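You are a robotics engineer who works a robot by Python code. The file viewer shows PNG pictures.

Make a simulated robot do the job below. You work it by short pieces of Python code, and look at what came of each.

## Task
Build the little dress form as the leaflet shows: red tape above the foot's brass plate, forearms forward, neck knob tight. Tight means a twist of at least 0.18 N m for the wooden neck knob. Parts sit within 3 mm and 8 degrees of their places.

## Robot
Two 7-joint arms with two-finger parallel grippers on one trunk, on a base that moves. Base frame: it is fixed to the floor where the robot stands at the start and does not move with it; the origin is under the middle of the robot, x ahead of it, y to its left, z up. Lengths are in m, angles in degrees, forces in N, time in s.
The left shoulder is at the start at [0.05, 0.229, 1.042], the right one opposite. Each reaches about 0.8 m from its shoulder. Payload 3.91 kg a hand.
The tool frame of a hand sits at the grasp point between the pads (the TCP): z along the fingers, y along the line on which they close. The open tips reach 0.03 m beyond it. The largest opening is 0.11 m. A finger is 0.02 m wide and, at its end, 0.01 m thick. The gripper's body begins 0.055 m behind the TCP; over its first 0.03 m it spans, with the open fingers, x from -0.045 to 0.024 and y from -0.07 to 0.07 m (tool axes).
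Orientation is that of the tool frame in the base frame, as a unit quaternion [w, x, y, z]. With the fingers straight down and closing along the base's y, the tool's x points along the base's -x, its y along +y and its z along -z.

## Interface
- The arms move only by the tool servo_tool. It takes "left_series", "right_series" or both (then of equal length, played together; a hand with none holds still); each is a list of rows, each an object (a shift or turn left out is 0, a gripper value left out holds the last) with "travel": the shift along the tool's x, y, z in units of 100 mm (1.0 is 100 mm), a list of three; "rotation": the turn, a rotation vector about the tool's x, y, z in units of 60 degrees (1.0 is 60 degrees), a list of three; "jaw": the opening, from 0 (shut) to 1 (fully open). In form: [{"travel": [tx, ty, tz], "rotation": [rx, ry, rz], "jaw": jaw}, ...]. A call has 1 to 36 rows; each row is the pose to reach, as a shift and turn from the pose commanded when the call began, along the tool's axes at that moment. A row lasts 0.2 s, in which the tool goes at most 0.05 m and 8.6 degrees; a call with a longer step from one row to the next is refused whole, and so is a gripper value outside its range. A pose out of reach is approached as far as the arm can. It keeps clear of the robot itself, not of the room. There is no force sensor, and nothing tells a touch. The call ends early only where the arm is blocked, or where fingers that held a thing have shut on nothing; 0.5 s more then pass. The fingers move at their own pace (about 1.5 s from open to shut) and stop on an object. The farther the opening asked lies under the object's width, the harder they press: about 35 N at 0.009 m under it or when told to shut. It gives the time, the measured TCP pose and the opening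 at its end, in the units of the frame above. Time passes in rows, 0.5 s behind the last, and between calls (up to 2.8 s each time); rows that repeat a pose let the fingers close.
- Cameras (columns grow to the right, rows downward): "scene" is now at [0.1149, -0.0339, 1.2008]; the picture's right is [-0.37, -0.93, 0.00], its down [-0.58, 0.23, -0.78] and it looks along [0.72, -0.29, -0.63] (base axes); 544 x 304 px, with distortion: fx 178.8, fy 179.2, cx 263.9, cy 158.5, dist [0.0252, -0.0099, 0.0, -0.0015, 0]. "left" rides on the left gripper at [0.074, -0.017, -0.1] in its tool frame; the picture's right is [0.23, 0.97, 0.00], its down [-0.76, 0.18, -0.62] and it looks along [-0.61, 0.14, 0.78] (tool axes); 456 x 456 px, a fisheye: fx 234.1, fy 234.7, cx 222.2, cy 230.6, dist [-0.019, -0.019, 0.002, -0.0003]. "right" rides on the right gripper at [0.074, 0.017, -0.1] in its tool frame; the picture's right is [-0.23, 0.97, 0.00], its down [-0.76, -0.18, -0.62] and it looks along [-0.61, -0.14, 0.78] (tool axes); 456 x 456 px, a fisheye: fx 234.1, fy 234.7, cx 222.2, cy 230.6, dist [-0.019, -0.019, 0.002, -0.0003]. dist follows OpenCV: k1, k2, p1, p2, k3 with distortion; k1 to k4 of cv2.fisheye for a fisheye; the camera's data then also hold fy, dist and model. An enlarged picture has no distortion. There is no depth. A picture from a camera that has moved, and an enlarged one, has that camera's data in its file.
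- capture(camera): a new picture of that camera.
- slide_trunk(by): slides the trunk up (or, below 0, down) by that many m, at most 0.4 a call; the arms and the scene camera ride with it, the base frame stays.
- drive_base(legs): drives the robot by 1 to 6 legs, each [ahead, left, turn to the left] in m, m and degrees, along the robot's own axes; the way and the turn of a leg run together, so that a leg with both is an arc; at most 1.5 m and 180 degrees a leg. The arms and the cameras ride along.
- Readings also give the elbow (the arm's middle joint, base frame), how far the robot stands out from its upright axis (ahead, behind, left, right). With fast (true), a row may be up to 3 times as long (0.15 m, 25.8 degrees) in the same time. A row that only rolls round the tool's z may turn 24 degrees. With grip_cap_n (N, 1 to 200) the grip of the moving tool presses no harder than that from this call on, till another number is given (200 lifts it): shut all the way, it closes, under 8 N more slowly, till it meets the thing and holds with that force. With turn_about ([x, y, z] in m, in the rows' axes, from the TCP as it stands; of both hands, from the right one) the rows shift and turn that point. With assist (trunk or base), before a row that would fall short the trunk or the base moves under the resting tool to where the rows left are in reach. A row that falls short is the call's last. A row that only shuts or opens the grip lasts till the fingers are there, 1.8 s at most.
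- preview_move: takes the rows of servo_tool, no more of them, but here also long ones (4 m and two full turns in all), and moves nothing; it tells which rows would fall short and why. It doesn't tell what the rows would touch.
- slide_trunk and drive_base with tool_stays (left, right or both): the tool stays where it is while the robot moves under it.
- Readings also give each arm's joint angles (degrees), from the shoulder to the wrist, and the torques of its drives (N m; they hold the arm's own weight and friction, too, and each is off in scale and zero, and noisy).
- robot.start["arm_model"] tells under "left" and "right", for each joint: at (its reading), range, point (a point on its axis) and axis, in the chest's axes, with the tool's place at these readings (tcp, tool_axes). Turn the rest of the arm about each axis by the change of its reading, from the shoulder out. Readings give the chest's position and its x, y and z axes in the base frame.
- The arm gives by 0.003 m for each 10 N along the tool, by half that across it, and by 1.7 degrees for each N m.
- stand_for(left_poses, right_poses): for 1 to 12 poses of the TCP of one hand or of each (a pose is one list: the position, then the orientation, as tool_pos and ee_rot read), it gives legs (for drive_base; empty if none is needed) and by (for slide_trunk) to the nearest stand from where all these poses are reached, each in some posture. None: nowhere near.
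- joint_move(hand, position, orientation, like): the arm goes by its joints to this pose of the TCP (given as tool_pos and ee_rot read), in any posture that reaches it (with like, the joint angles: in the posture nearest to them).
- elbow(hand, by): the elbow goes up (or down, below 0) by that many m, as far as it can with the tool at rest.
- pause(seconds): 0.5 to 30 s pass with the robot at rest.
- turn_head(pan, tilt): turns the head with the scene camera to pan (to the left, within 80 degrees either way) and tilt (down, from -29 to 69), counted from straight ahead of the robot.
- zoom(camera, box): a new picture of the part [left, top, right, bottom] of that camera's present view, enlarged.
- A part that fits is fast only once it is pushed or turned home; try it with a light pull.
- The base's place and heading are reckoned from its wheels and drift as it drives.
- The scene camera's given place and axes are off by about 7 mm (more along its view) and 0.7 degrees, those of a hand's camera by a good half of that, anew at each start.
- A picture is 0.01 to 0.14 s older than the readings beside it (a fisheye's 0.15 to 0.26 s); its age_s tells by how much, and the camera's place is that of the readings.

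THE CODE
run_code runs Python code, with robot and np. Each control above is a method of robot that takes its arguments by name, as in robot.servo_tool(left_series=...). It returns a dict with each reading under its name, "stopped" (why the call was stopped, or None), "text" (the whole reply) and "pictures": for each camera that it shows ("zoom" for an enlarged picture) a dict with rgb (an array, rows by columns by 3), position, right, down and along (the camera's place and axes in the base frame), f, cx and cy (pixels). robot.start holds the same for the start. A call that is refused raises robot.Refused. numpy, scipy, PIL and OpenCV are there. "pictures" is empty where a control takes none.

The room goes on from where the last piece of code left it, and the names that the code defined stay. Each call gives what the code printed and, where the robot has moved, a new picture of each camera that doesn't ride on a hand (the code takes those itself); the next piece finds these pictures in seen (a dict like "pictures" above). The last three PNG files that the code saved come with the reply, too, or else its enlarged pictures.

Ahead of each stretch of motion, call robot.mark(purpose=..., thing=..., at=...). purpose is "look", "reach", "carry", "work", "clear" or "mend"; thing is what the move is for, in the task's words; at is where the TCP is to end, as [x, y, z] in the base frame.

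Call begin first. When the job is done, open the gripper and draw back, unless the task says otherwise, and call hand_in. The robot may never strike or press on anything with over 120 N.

Request:
begin()

```text
The code runs in /workdir/runs/start0.
t: 0.0
left_tool_pos: [0.4127, -0.061, 1.0253]
left_ee_rot: [-0.001, 0.0, 1.0, -0.001]
left_grip_width: 0.1099
left_joint angles: [103.9, 1.5, -74.9, 79.3, -78.7, 107.4, -98.6]
left_joint torques: [8.51, 2.56, 6.74, -2.36, -0.31, 0.02, 0.07]
left_elbow: [0.3514, 0.2157, 1.1214]
right_tool_pos: [0.3158, -0.3355, 1.0512]
right_ee_rot: [0.0, 0.0, 1.0, -0.001]
right_grip_width: 0.1098
right_joint angles: [-0.6, 117.2, 26.5, 118.1, -53.8, 97.2, -142.9]
right_joint torques: [3.54, 7.72, 3.19, -3.74, 0.01, -0.03, -0.05]
right_elbow: [0.067, -0.5015, 1.1922]
trunk travel left (down, up): [-0.262, 0.241]
robot x, y, heading: [0.0, 0.0001, 0.0]
stands out: [0.457, 0.295, 0.295, 0.574]
chest position: [0.0006, -0.001, 1.0428]
chest axes: [[1.0, 0.0, 0.0], [0.0, 1.0, 0.0], [0.0, 0.0, 1.0]]
head pan, tilt: [-21.7, 39.0]
at 0 s; pictures: scene
```

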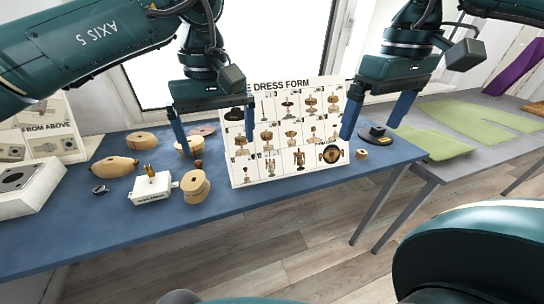

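```python
from PIL import Image
import cv2
print(robot.start.keys())
print(robot.start['arm_model'])
def save(p,name,s=1):
    im=Image.fromarray(p['rgb'])
    if s!=1: im=im.resize((int(im.width*s),int(im.height*s)),Image.LANCZOS)
    im.save(name)
r=robot.zoom(camera='scene',box=[210,65,360,195]); print(r['text']); print({k:v for k,v in r['pictures']['zoom'].items() if k!='rgb'}, r['pictures']['zoom']['rgb'].shape)
save(r['pictures']['zoom'],'a.png')
r=robot.zoom(camera='scene',box=[80,110,230,215]); save(r['pictures']['zoom'],'b.png')
r=robot.zoom(camera='scene',box=[0,85,110,225]); save(r['pictures']['zoom'],'c.png')
```

```text
dict_keys(['stopped', 'text', 't', 'left_tool_pos', 'left_ee_rot', 'left_grip_width', 'left_joint angles', 'left_joint torques', 'left_elbow', 'right_tool_pos', 'right_ee_rot', 'right_grip_width', 'right_joint angles', 'right_joint torques', 'right_elbow', 'trunk travel left (down, up)', 'robot x, y, heading', 'stands out', 'chest position', 'chest axes', 'head pan, tilt', 'pictures', 'arm_model'])
{'left': {'at': [103.86, 1.47, -74.88, 79.32, -78.68, 107.41, -98.56], 'range': [[-66.0, 170.0], [-23.0, 147.0], [-147.0, 147.0], [2.0, 144.0], [-164.0, 164.0], [-115.0, 115.0], [-172.0, 172.0]], 'point': [[0.05, 0.1646, 0.0], [0.05, 0.229, 0.0], [0.1403, 0.2314, 0.0223], [0.3501, 0.2177, 0.0794], [0.383, 0.1312, 0.1119], [0.412, -0.0613, 0.1729], [0.412, -0.0613, 0.1179]], 'axis': [[0.0, -1.0, 0.0], [-0.2395, 0.0, 0.9709], [-0.9706, -0.0257, -0.2394], [0.2377, -0.2608, -0.9357], [-0.1422, 0.9436, -0.2991], [0.9888, 0.149, -0.0001], [0.0001, 0.0, 1.0]], 'slides': [False, False, False, False, False, False, False], 'tcp': [0.412, -0.0613, -0.0171], 'tool_axes': [[-1.0, -0.0001, 0.0001], [-0.0001, 1.0, 0.0], [-0.0001, 0.0, -1.0]]}, 'right': {'at': [-0.62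, 117.2, 26.48, 118.11, -53.84, 97.23, -142.87], 'range': [[-66.0, 170.0], [-23.0, 147.0], [-147.0, 147.0], [2.0, 144.0], [-164.0, 164.0], [-115.0, 115.0], [-172.0, 172.0]], 'point': [[0.05, -0.1646, 0.0], [0.05, -0.229, 0.0], [0.0505, -0.3117, 0.0425], [0.0695, -0.5007, 0.1494], [0.154, -0.4569, 0.1732], [0.3154, -0.3348, 0.1989], [0.3154, -0.3348, 0.1439]], 'axis': [[0.0, -1.0, 0.0], [-0.9999, 0.0, 0.0109], [0.005, -0.8895, 0.457], [-0.4372, 0.4091, 0.8009], [0.7909, 0.5988, 0.1259], [-0.6036, 0.7973, -0.0001], [0.0001, 0.0, -1.0]], 'slides': [False, False, False, False, False, False, False], 'tcp': [0.3154, -0.3348, 0.0089], 'tool_axes': [[-1.0, 0.0, -0.0001], [0.0, 1.0, 0.0], [0.0001, 0.0, -1.0]]}}
2.38 times; it has an f, cx and cy of its own
{'position': array([ 0.1149, -0.0339,  1.2008]), 'right': array([-0.3691, -0.9294,  0.    ]), 'down': array([-0.5843,  0.232 , -0.7777]), 'along': array([ 0.7228, -0.287 , -0.6287]), 'f': 425.5, 'cx': 221.9, 'cy': 220.6, 'age_s': 0.025} (307, 544, 3)
at 0 s; pictures: a.png, b.png, c.png
```

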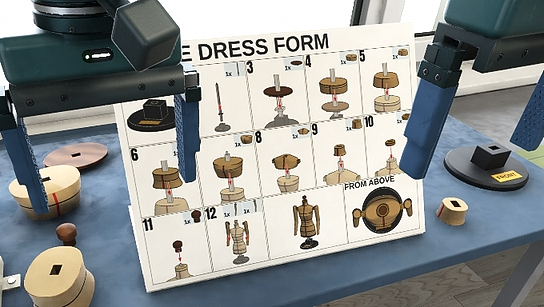

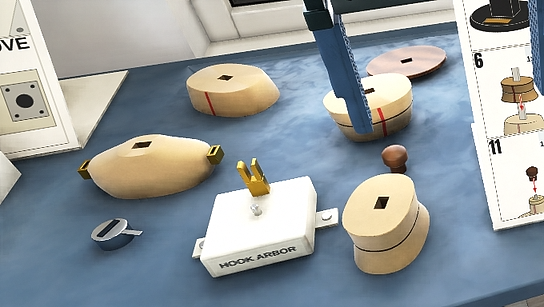

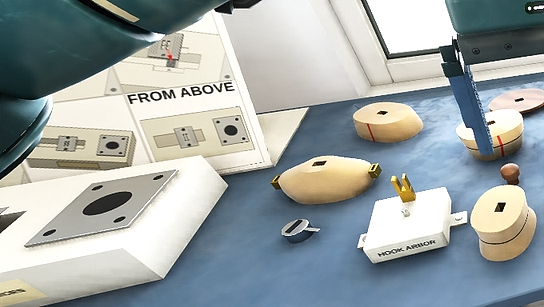

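```python
def Z(cam,box,name,s=2):
    r=robot.zoom(camera=cam,box=box); p=r['pictures']['zoom']; save(p,name,s); print(r['text']); return p
Z('scene',[250,82,304,122],'a.png')
Z('scene',[296,80,350,120],'b.png')
Z('scene',[220,120,280,160],'c.png')
```

```text
7.75 times; it has an f, cx and cy of its own
7.73 times; it has an f, cx and cy of its own
7.72 times; it has an f, cx and cy of its own
at 0 s; pictures: a.png, b.png, c.png
```

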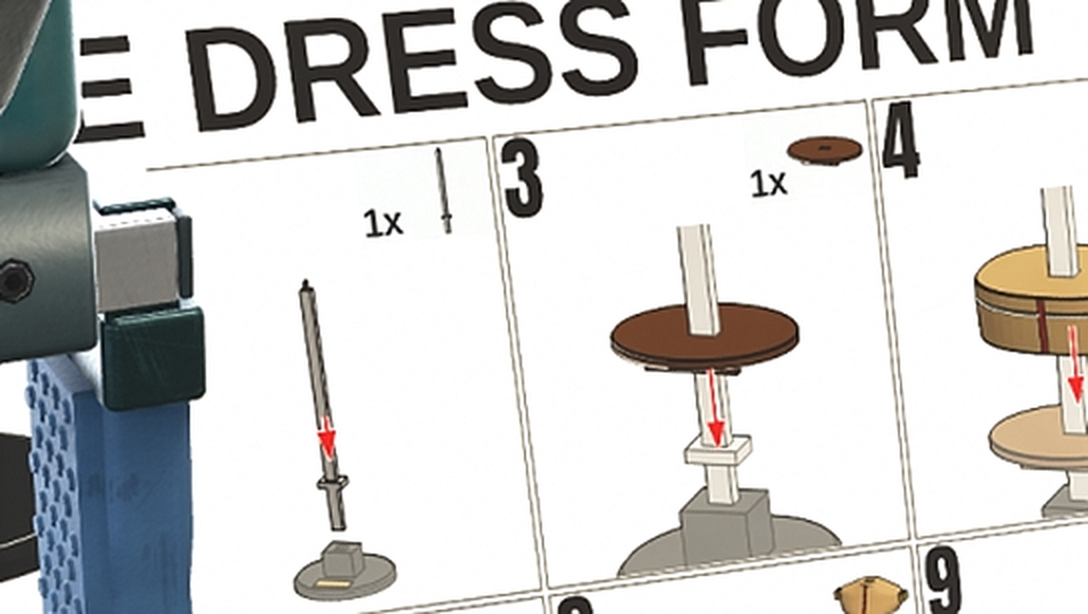

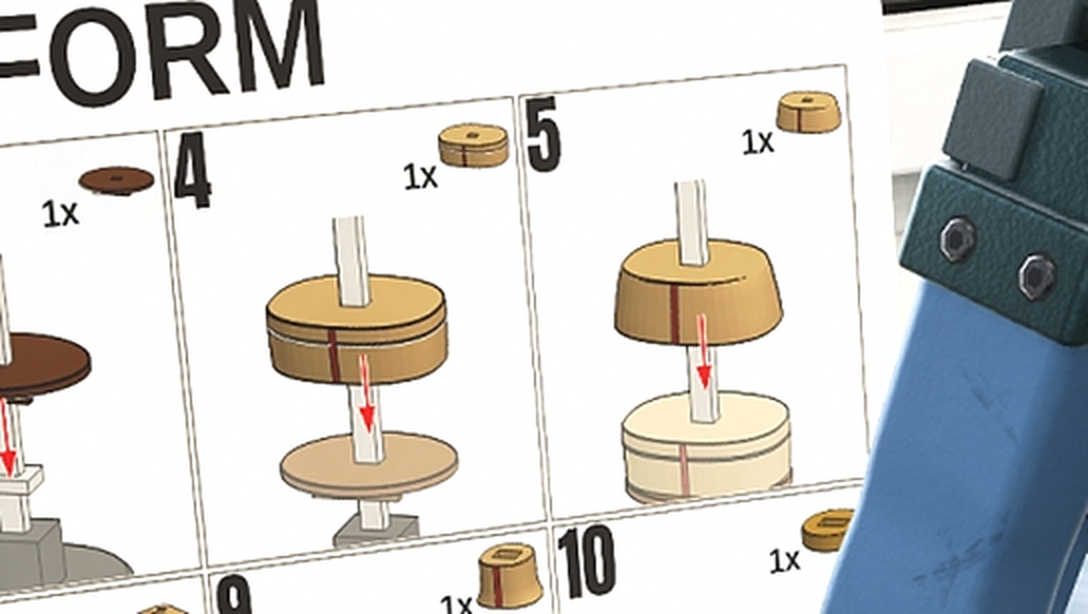

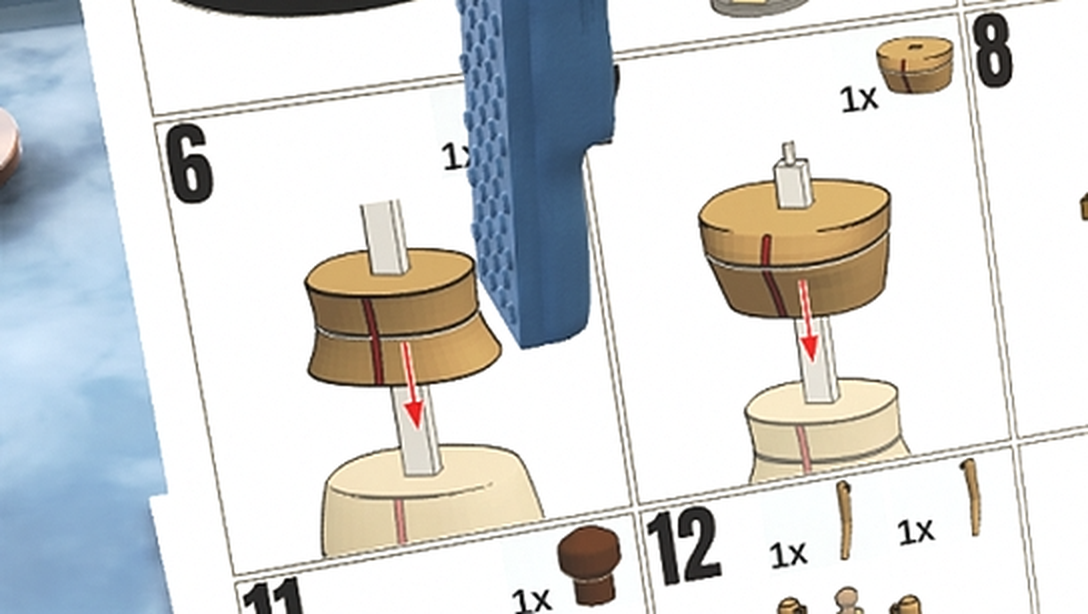

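```python
Z('scene',[275,112,350,152],'a.png')
Z('scene',[226,148,290,188],'b.png')
Z('scene',[280,138,354,178],'c.png')
```

```text
7.28 times; it has an f, cx and cy of its own
7.70 times; it has an f, cx and cy of its own
7.39 times; it has an f, cx and cy of its own
at 0 s; pictures: a.png, b.png, c.png
```

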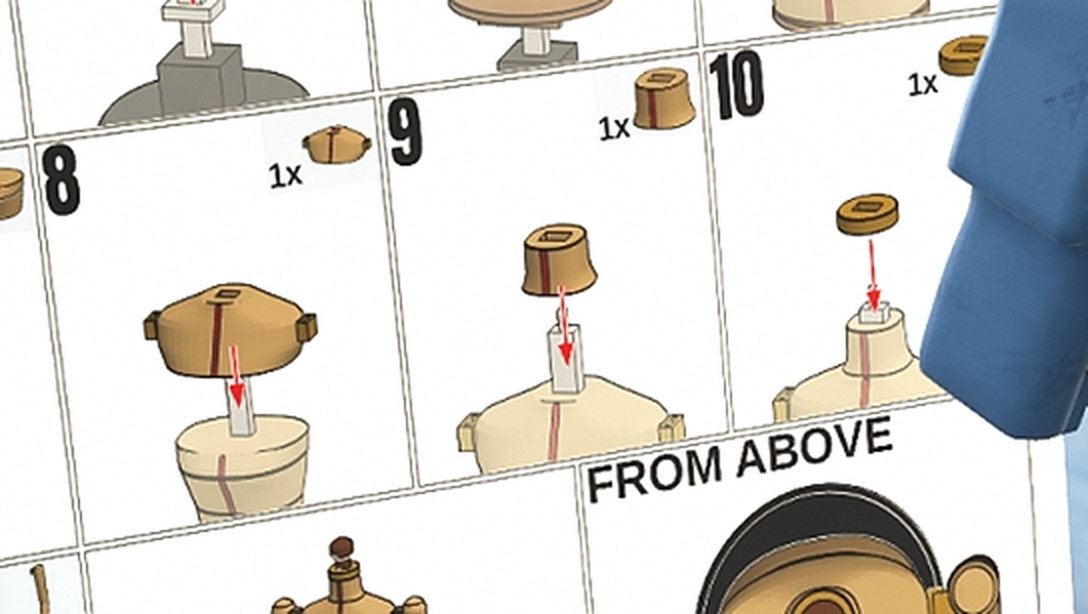

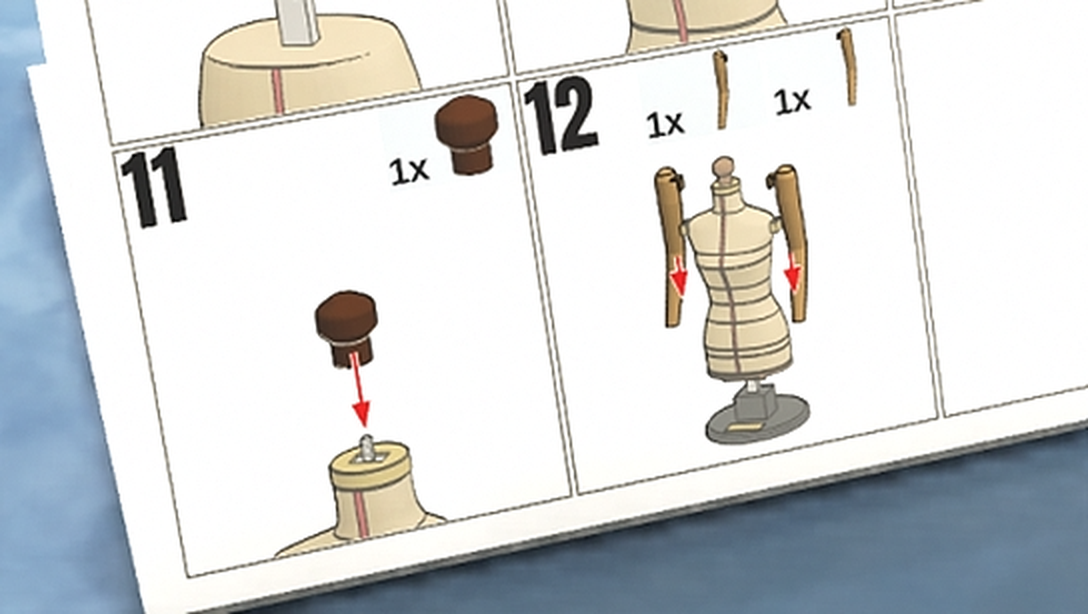

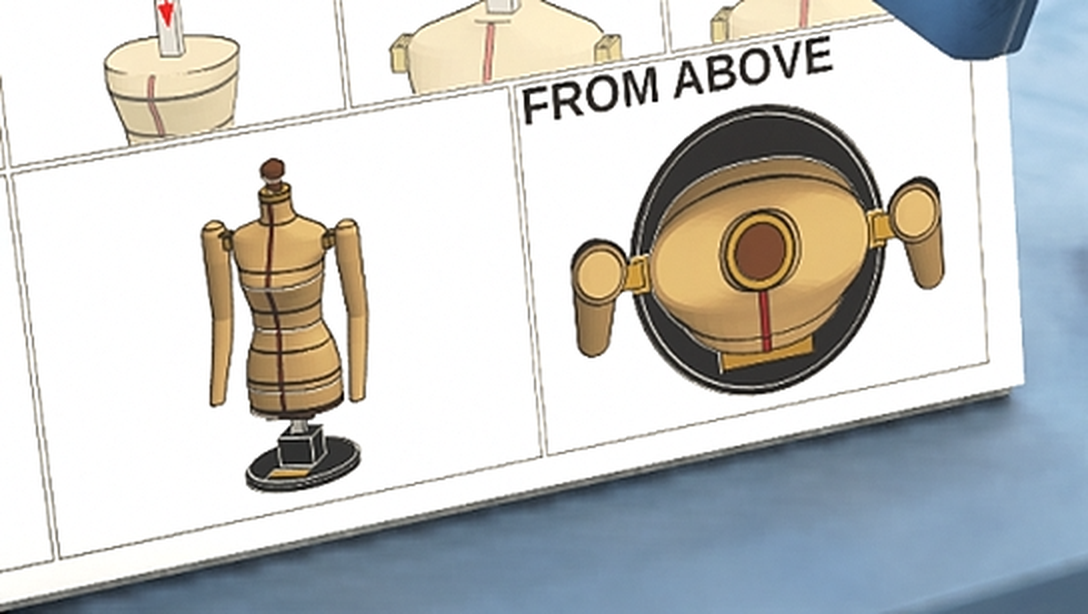

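```python
pl=robot.capture(camera='left')['pictures']['left']; pr=robot.capture(camera='right')['pictures']['right']
save(pl,'a.png',2); save(pr,'b.png',2)
ps=robot.capture(camera='scene')['pictures']['scene']; save(ps,'c.png',2.5)
for p in (pl,pr,ps): print({k:v for k,v in p.items() if k!='rgb'})
```

```text
{'position': array([ 0.3375, -0.0787,  1.1252]), 'right': array([-2.279e-01,  9.737e-01,  5.000e-04]), 'down': array([0.7618, 0.178 , 0.6229]), 'along': array([ 0.6065,  0.1424, -0.7822]), 'f': 234.1, 'cx': 222.2, 'cy': 230.6, 'fy': 234.7, 'dist': array([-0.019 , -0.019 ,  0.002 , -0.0003]), 'model': 'fisheye', 'age_s': 0.172}
{'position': array([ 0.2416, -0.3173,  1.1493]), 'right': array([2.273e-01, 9.739e-01, 5.000e-04]), 'down': array([ 0.7608, -0.1778,  0.6242]), 'along': array([ 0.608 , -0.1414, -0.7813]), 'f': 234.1, 'cx': 222.2, 'cy': 230.6, 'fy': 234.7, 'dist': array([-0.019 , -0.019 ,  0.002 , -0.0003]), 'model': 'fisheye', 'age_s': 0.157}
{'position': array([ 0.1149, -0.0339,  1.2008]), 'right': array([-0.3691, -0.9294,  0.    ]), 'down': array([-0.5843,  0.232 , -0.7777]), 'along': array([ 0.7228, -0.287 , -0.6287]), 'f': 178.8, 'cx': 263.9, 'cy': 158.5, 'fy': 179.2, 'dist': array([ 0.0252, -0.0099,  0.    , -0.0015,  0.    ]), 'model': 'radial', 'age_s': 0.025}
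at 0 s; pictures: a.png, b.png, c.png
```

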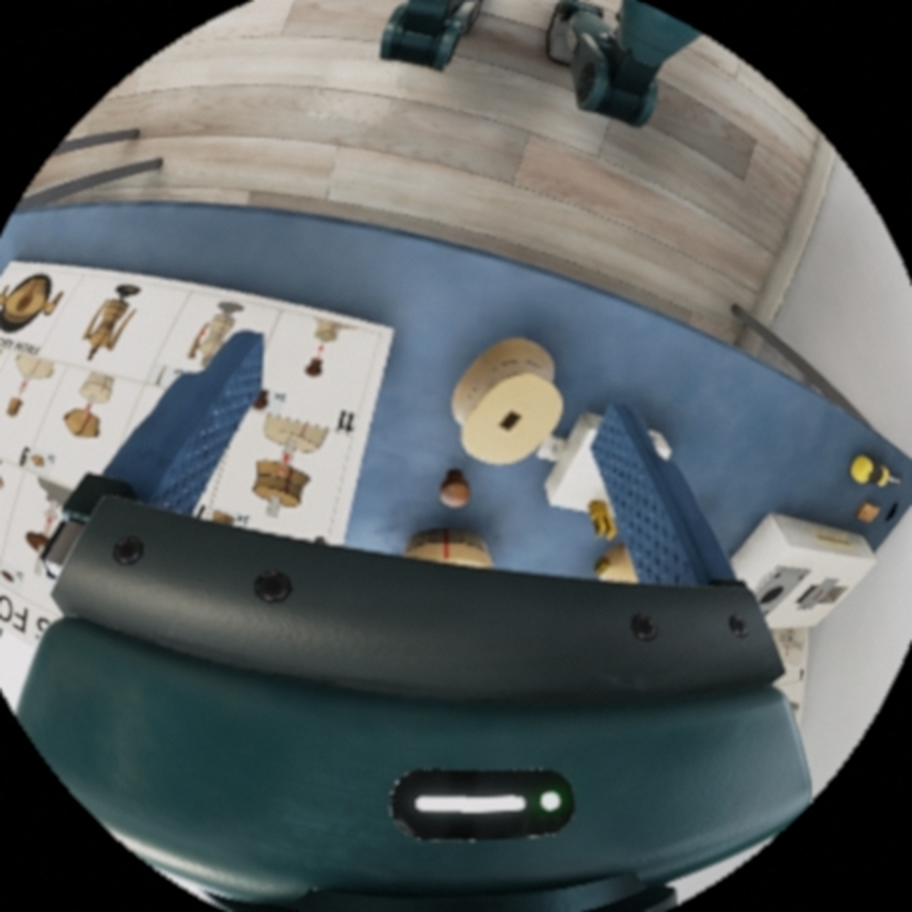

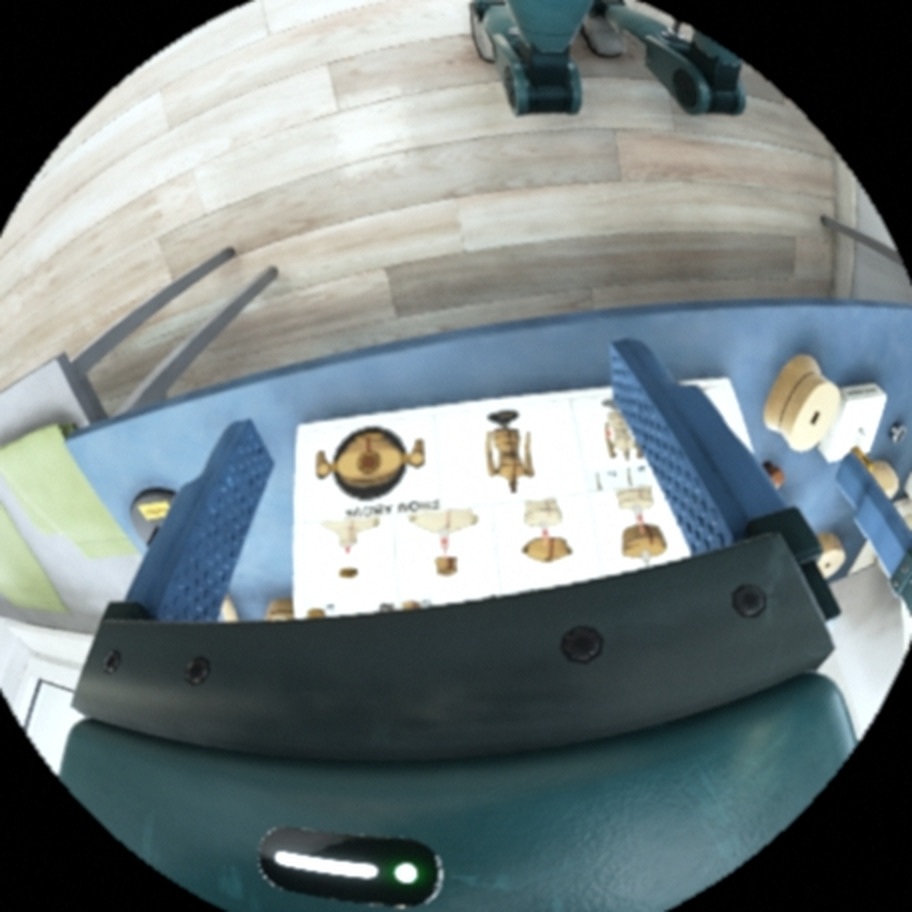

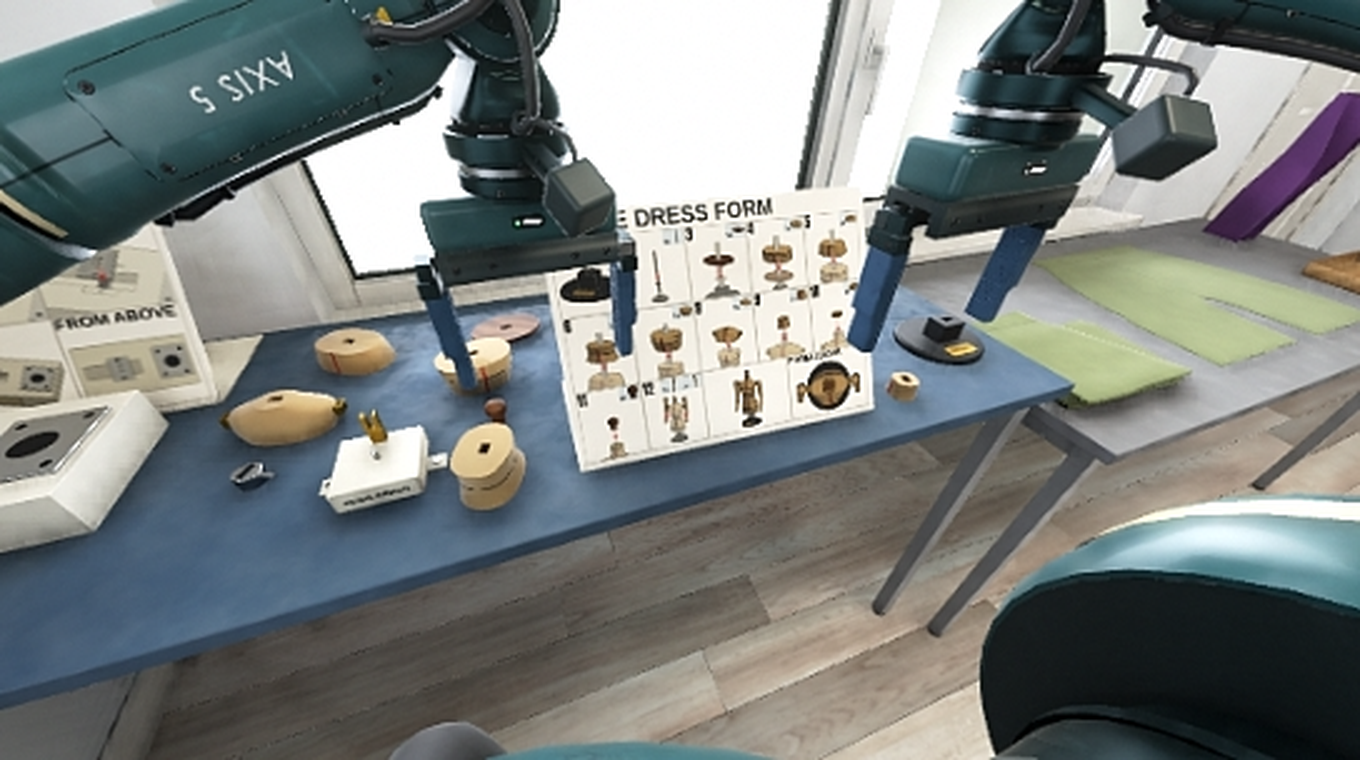

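```python
from scipy.spatial.transform import Rotation as Rot
def ray(p,u,v):
    f=p['f']; fy=p.get('fy',f)
    K=np.array([[f,0,p['cx']],[0,fy,p['cy']],[0,0,1.]])
    pt=np.array([[[u,v]]],float)
    m=p.get('model')
    if m=='fisheye': x,y=cv2.fisheye.undistortPoints(pt,K,np.array(p['dist'],float))[0,0]
    elif m: x,y=cv2.undistortPoints(pt,K,np.array(p['dist'],float))[0,0]
    else: x,y=(u-p['cx'])/f,(v-p['cy'])/fy
    d=x*np.array(p['right'])+y*np.array(p['down'])+np.array(p['along'])
    return np.array(p['position'],float),d/np.linalg.norm(d)
def onz(p,u,v,z):
    o,d=ray(p,u,v); return o+d*(z-o[2])/d[2]
def proj(p,X):
    X=np.atleast_2d(np.array(X,float))-p['position']
    c=np.stack([X@p['right'],X@p['down'],X@p['along']],1)
    f=p['f']; fy=p.get('fy',f)
    K=np.array([[f,0,p['cx']],[0,fy,p['cy']],[0,0,1.]])
    m=p.get('model')
    if m=='fisheye': return cv2.fisheye.projectPoints(c[None],np.zeros(3),np.zeros(3),K,np.array(p['dist'],float))[0][0]
    D=np.array(p['dist'],float) if m else np.zeros(5)
    return cv2.projectPoints(c,np.zeros(3),np.zeros(3),K,D)[0][:,0]
def tri(*rays):
    A=np.zeros((3,3));b=np.zeros(3)
    for o,d in rays:
        M=np.eye(3)-np.outer(d,d);A+=M;b+=M@o
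    X=np.linalg.solve(A,b)
    return X,[np.linalg.norm(np.cross(X-o,d)) for o,d in rays]
np.set_printoptions(precision=4,suppress=True)
print('waist hole',tri(ray(ps,484/2.5,448/2.5),ray(pl,511/2,420/2),ray(pr,818/2,416/2)))
print('leaflet BL',tri(ray(ps,583/2.5,470/2.5),ray(pl,393/2,327/2),ray(pr,728/2,378/2)))
print('leaflet BR',tri(ray(ps,873/2.5,407/2.5),ray(pr,298/2,424/2)))
print('foot plate',tri(ray(ps,959/2.5,349/2.5),ray(pr,153/2,510/2)))
za=Z('scene',[340,110,410,170],'a.png')
zb=Z('right',[40,220,180,330],'b.png')
zc=Z('left',[190,150,350,300],'c.png')
```

```text
waist hole (array([0.513 , 0.0149, 0.8394]), [np.float64(0.004009944512338962), np.float64(0.0032214699820299316), np.float64(0.0008802864502444274)])
leaflet BL (array([ 0.4809, -0.0848,  0.7936]), [np.float64(0.004948094256249496), np.float64(0.003650305585697354), np.float64(0.0022203466559462866)])
leaflet BR (array([ 0.4649, -0.5191,  0.767 ]), [np.float64(0.0066013785135459364), np.float64(0.006601378513546034)])
foot plate (array([ 0.5675, -0.8333,  0.7313]), [np.float64(0.009154837575743965), np.float64(0.009154837575744056)])
5.15 times; it has an f, cx and cy of its own
2.05 times; it has an f, cx and cy of its own
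2.46 times; it has an f, cx and cy of its own
at 0 s; pictures: a.png, b.png, c.png
```

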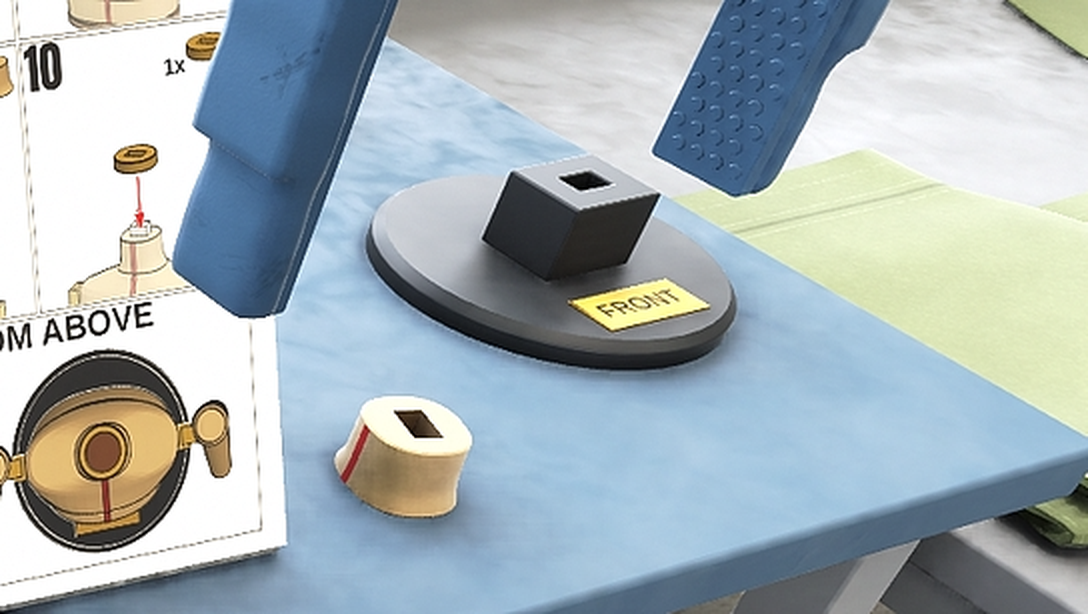

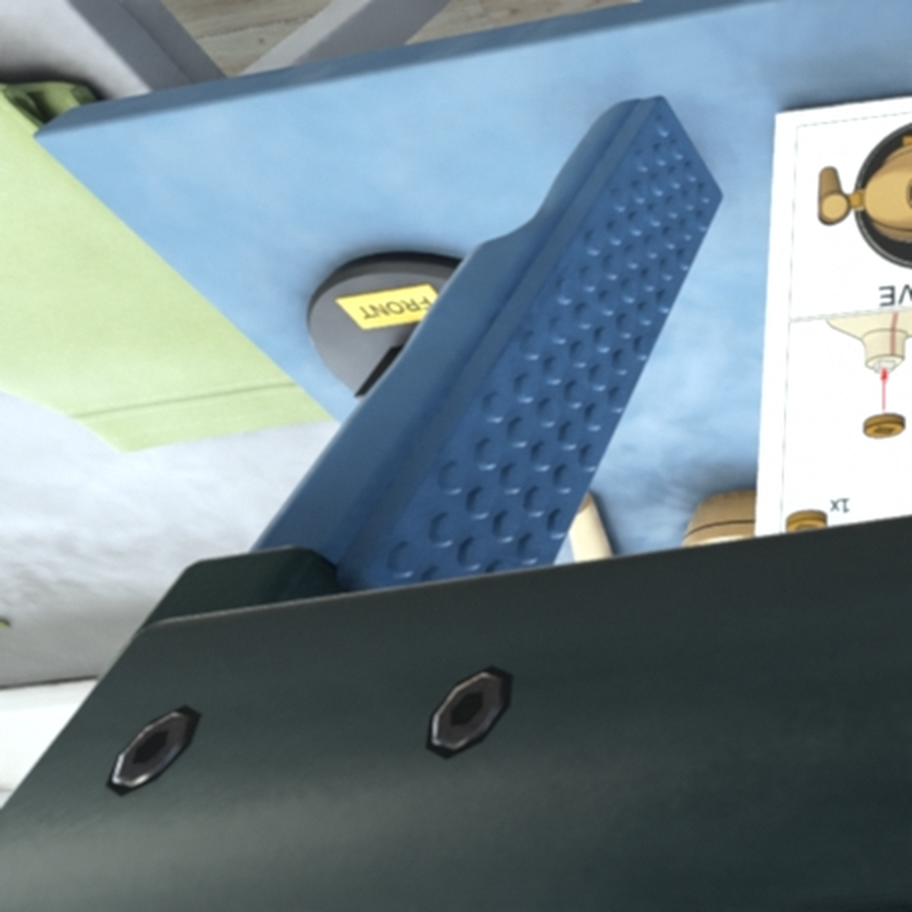

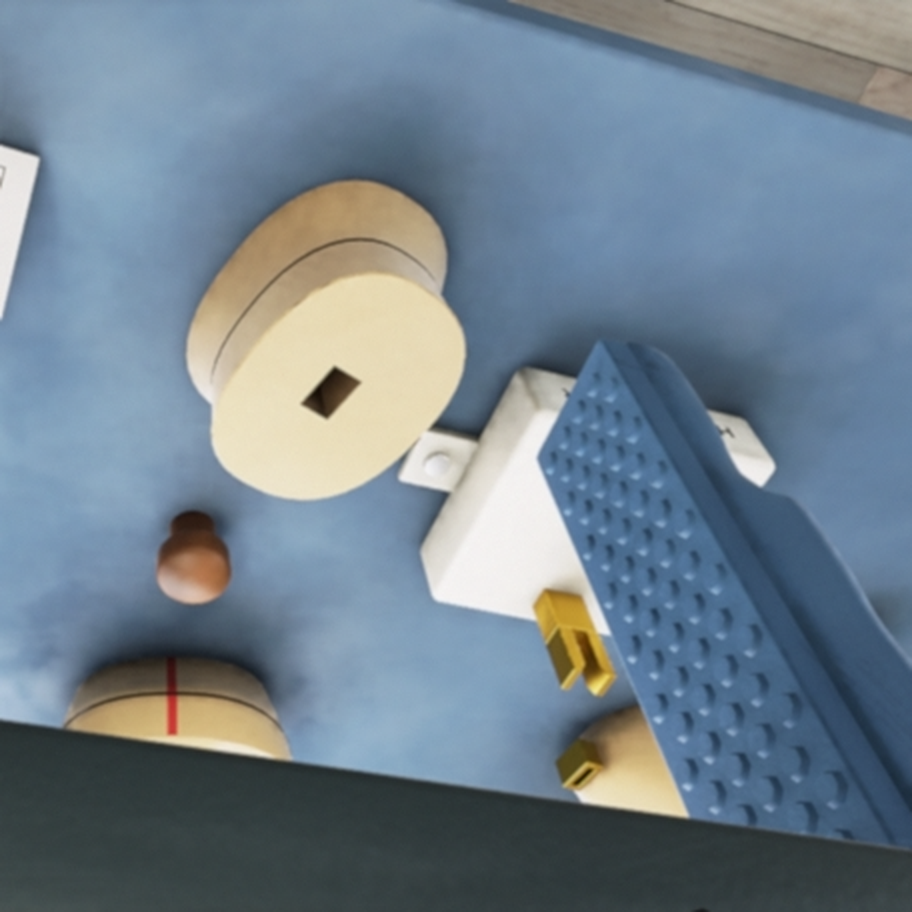

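```python
import pickle,os
DB={}
last=robot.start
def ZZ(key,cam,box=None):
    if box is None:
        r=robot.capture(camera=cam); p=r['pictures'][cam]
    else:
        r=robot.zoom(camera=cam,box=[float(b) for b in box]); p=r['pictures']['zoom']
    p=dict(p); p['cam']=cam
    p['st']={k:v for k,v in last.items() if k not in('pictures','text','arm_model')}
    DB[key]=p; return p
def mosaic(ps,name,cols=2,s=1.5):
    ims=[Image.fromarray(p['rgb']) for p in ps]; ims=[i.resize((int(i.width*s),int(i.height*s)),Image.LANCZOS) for i in ims]
    w=max(i.width for i in ims);h=max(i.height for i in ims); rows=-(-len(ims)//cols)
    M=Image.new('RGB',(w*cols,h*rows))
    for k,i in enumerate(ims): M.paste(i,((k%cols)*w,(k//cols)*h))
    M.save(name)
r=robot.capture(camera='scene'); print(r.keys(), r['text'])
B={'plate':(202,131),'hip':(190,146),'uhip':(142,141),'waist':(196,186),'shoulder':(113,167),'knob':(198,165),'foot':(375,135),'neck':(361,154)}
for k,(u,v) in B.items(): ZZ('s0_'+k,'scene',[u-32,v-19,u+32,v+19])
ZZ('s0','scene');ZZ('l0','left');ZZ('r0','right')
ZZ('s0_leaf','scene',[210,65,360,195]); ZZ('s0_left','scene',[80,110,230,215])
ZZ('l0_waist','left',[215,165,295,245]); ZZ('r0_waist','right',[370,170,440,240])
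mosaic([DB['s0_'+k] for k in ['plate','hip','uhip','waist']],'a.png')
mosaic([DB['s0_'+k] for k in ['shoulder','knob','foot','neck']],'b.png')
mosaic([DB['l0_waist'],DB['r0_waist']],'c.png')
```

```text
dict_keys(['stopped', 'text', 'taken', 'pictures']) taken
at 0 s; pictures: a.png, b.png, c.png
```

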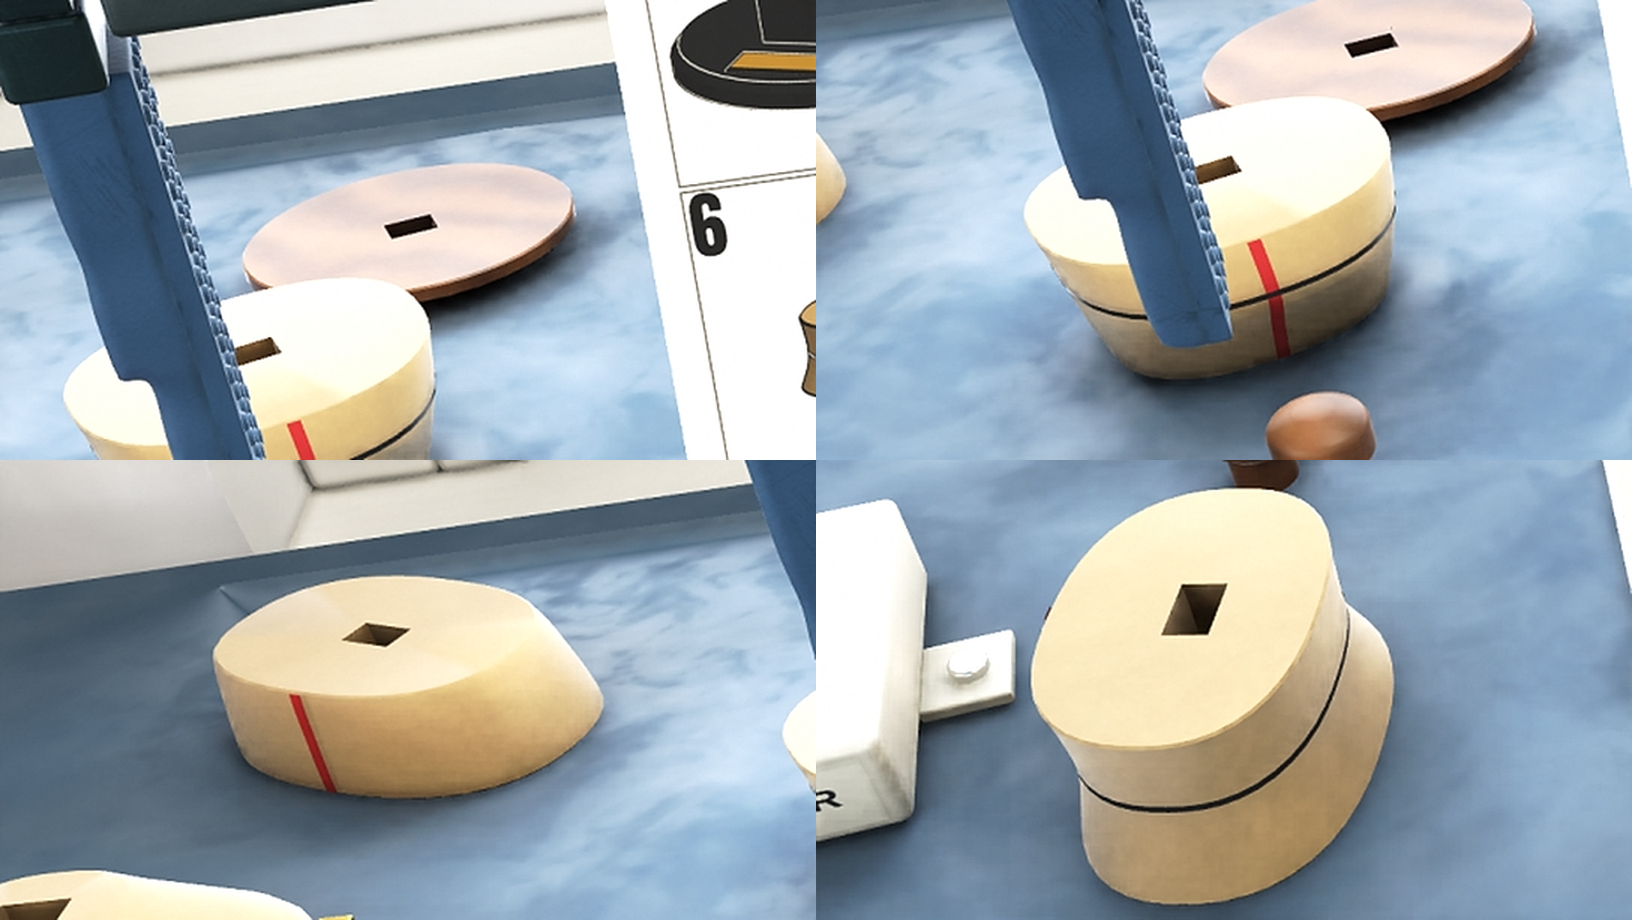

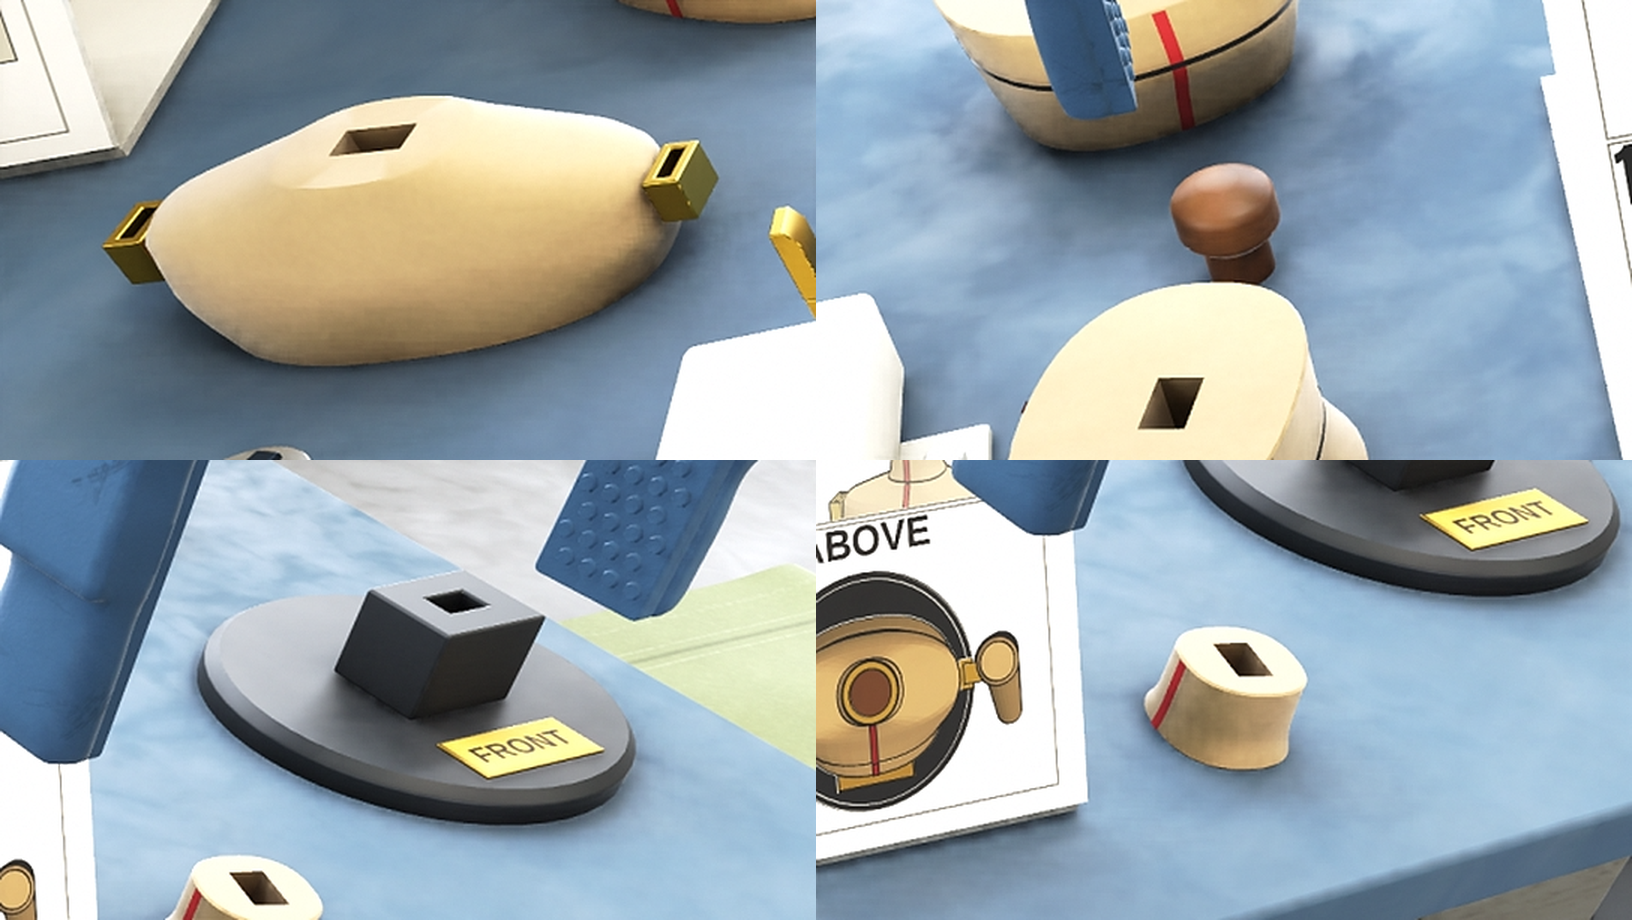

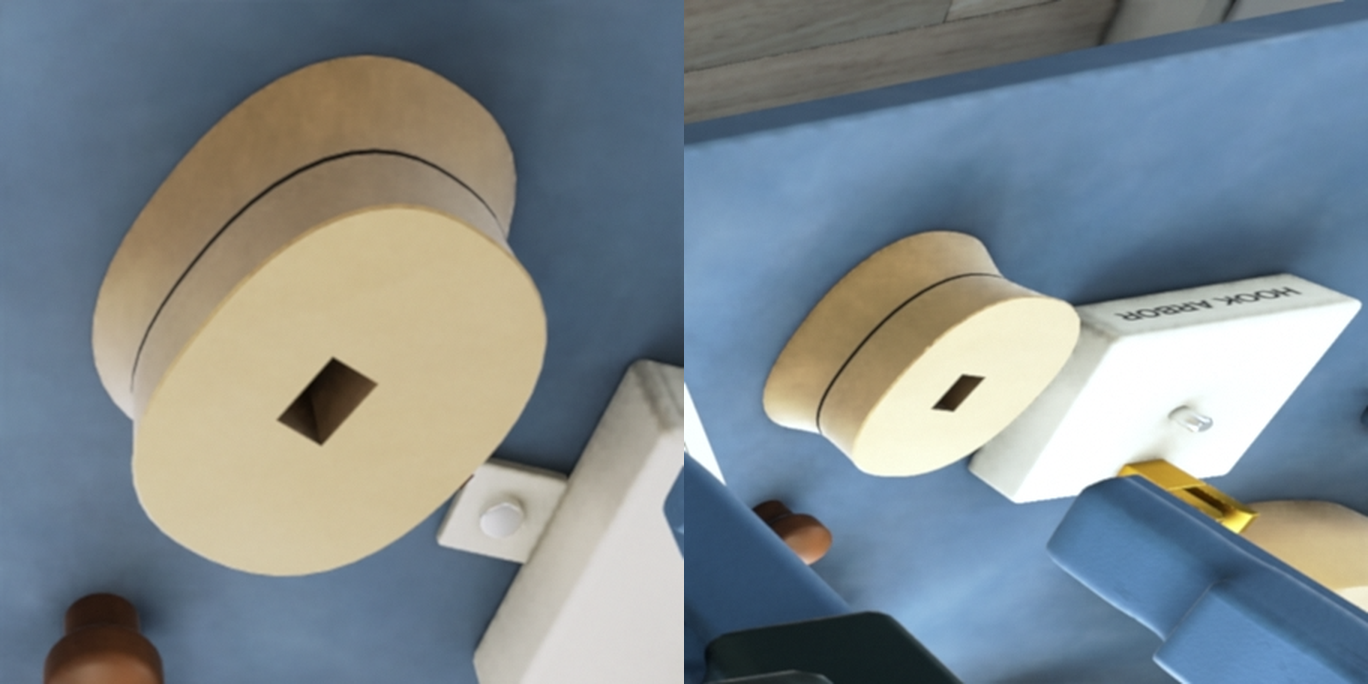

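```python
robot.mark(purpose='look',thing='parts of the dress form behind the leaflet',at=[0.316,-0.335,1.27])
last=robot.slide_trunk(by=0.22); print(last['text'])
p=ZZ('s1','scene'); save(p,'a.png',2.5)
mosaic([ZZ('l1','left'),ZZ('r1','right')],'b.png',s=1.8)
```

```text
t: 3.3
left_tool_pos: [0.412, -0.0625, 1.2432]
left_ee_rot: [-0.001, 0.0, 1.0, -0.001]
left_grip_width: 0.1099
left_joint angles: [103.8, 1.5, -74.9, 79.4, -78.7, 107.4, -98.5]
left_joint torques: [8.84, 2.18, 6.88, -2.8, -0.23, 0.12, -0.03]
left_elbow: [0.3488, 0.2206, 1.34]
right_tool_pos: [0.3153, -0.3357, 1.2702]
right_ee_rot: [0.0, 0.0, 1.0, -0.001]
right_grip_width: 0.1098
right_joint angles: [-0.7, 117.1, 26.5, 118.2, -53.9, 97.2, -142.8]
right_joint torques: [3.8, 8.23, 3.48, -4.13, 0.07, 0.07, -0.1]
right_elbow: [0.0681, -0.504, 1.4101]
trunk travel left (down, up): [-0.482, 0.021]
robot x, y, heading: [0.0, 0.0001, 0.0]
stands out: [0.457, 0.295, 0.295, 0.575]
chest position: [-0.0005, -0.0004, 1.2618]
chest axes: [[1.0, 0.0, -0.0001], [0.0, 1.0, 0.0], [0.0001, 0.0, 1.0]]
head pan, tilt: [-21.7, 39.0]
at 3 s; pictures: scene, a.png, b.png
```

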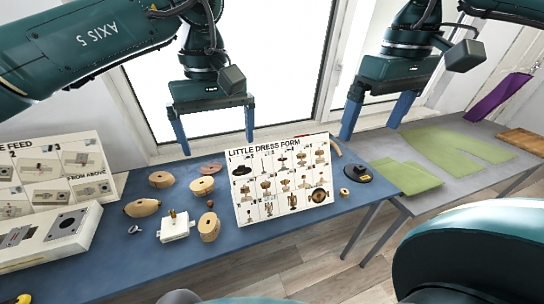

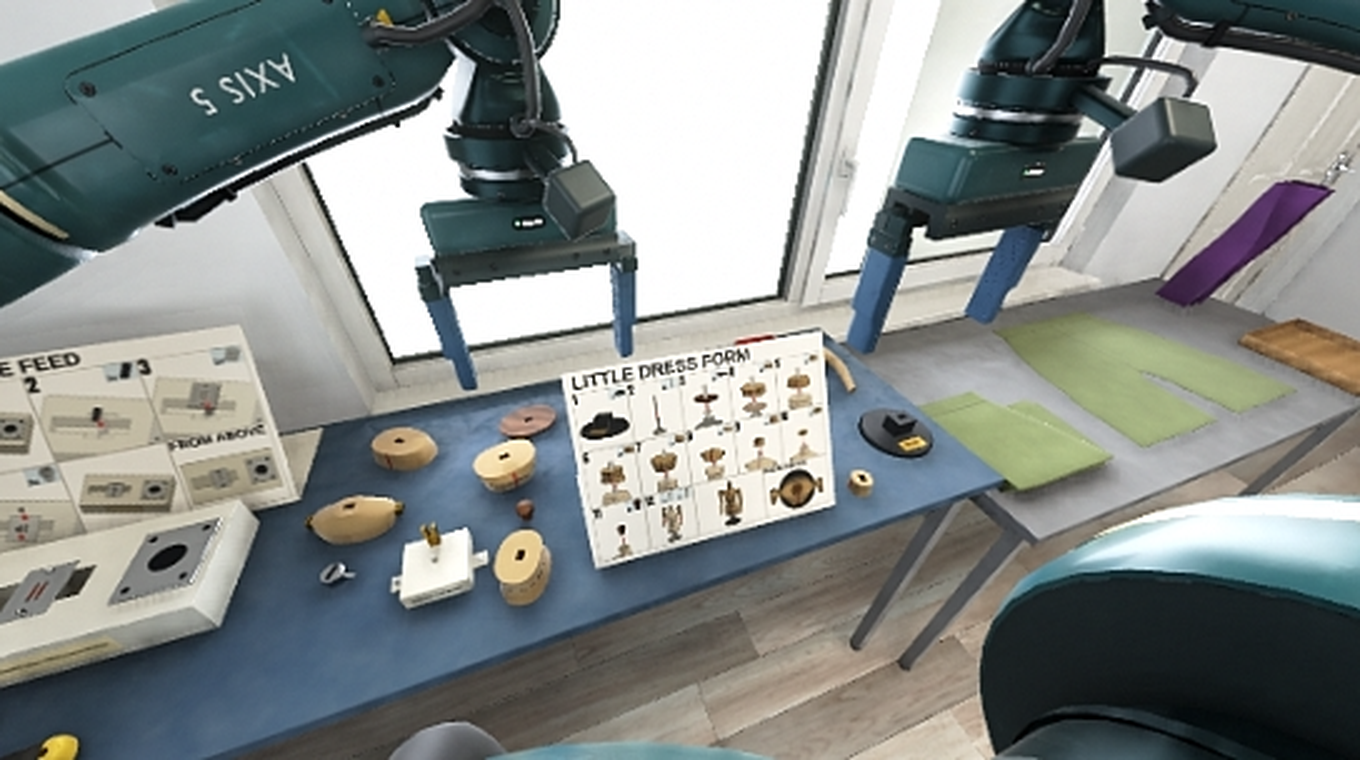

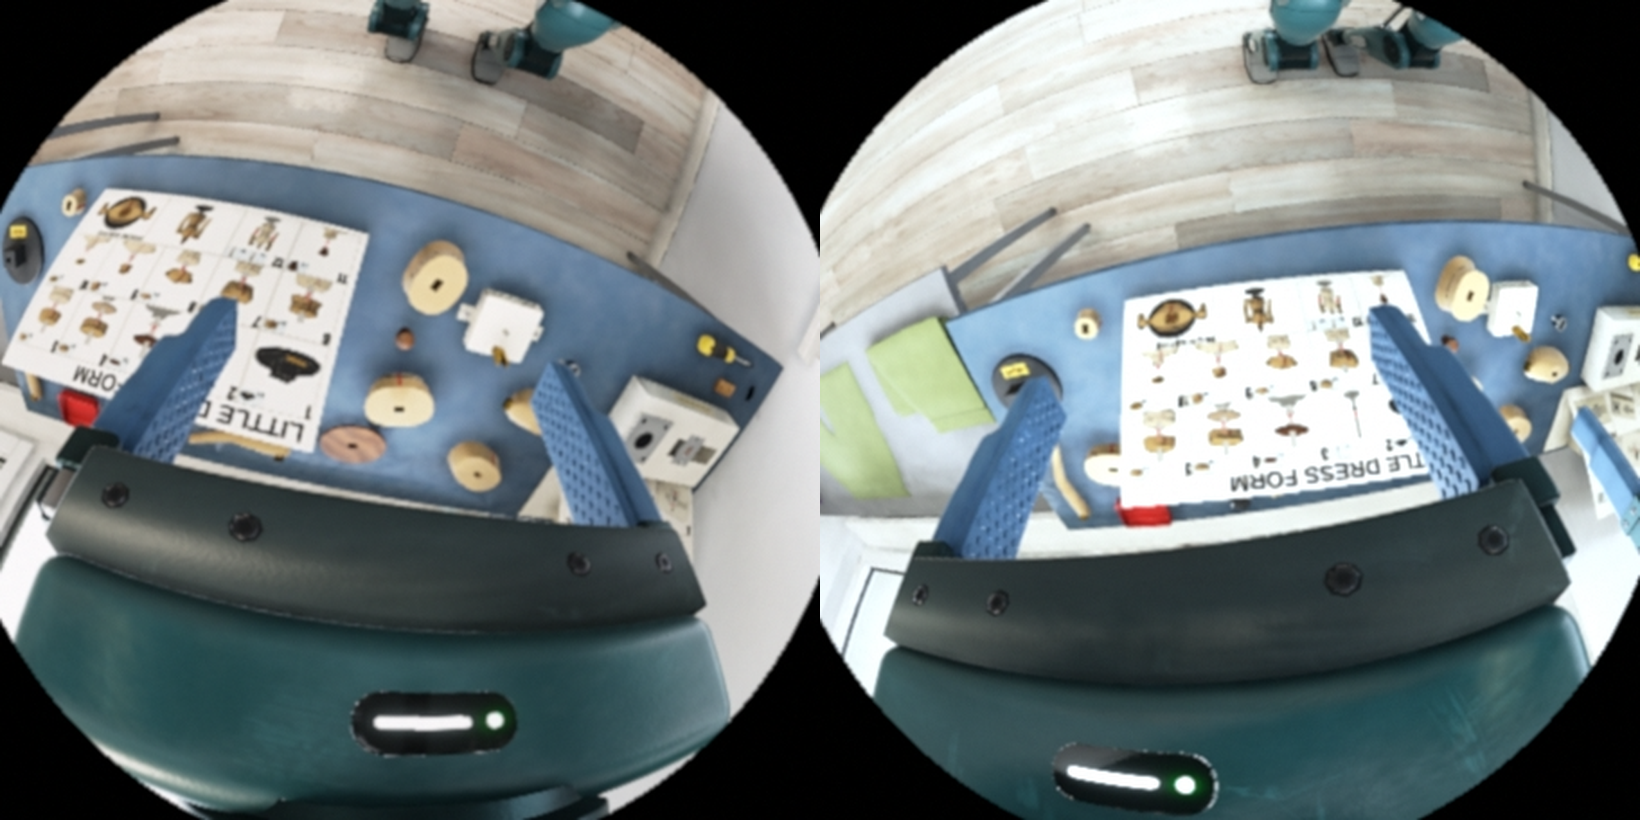

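```python
def ZC(key,cam,u,v,h):
    if cam=='scene':
        w=h*1.7; W,H=544,304
    else: w=h; W,H=456,456
    u=min(max(u,w),W-w); v=min(max(v,h),H-h)
    return ZZ(key,cam,[u-w,v-h,u+w,v+h])
mosaic([ZC('l1_a','left',135,240,45),ZC('l1_b','left',45,215,45),ZC('r1_a','right',155,262,42),ZC('r1_b','right',235,270,42)],'a.png',s=1.7)
mosaic([ZC('l1_c','left',208,232,40),ZC('l1_d','left',275,243,40),ZC('l1_e','left',240,168,40),ZC('r1_c','right',130,197,40)],'b.png',s=1.7)
B={'plate':(205,177),'uhip':(162,180),'waist':(208,220),'shoulder':(142,208),'foot':(354,180),'p1':(250,166)}
for k,(u,v) in B.items(): ZC('s1_'+k,'scene',u,v,22)
ZZ('s1_leaf','scene',[210,120,360,235]); ZZ('s1_left','scene',[100,150,240,250])
ZC('l1_leaf','left',120,170,100);ZC('r1_leaf','right',250,210,100);ZC('r1_left','right',375,180,55); ZC('l1_foot','left',40,125,40)
mosaic([DB['s1_'+k] for k in B],'c.png')
```

```text
at 3 s; pictures: a.png, b.png, c.png
```

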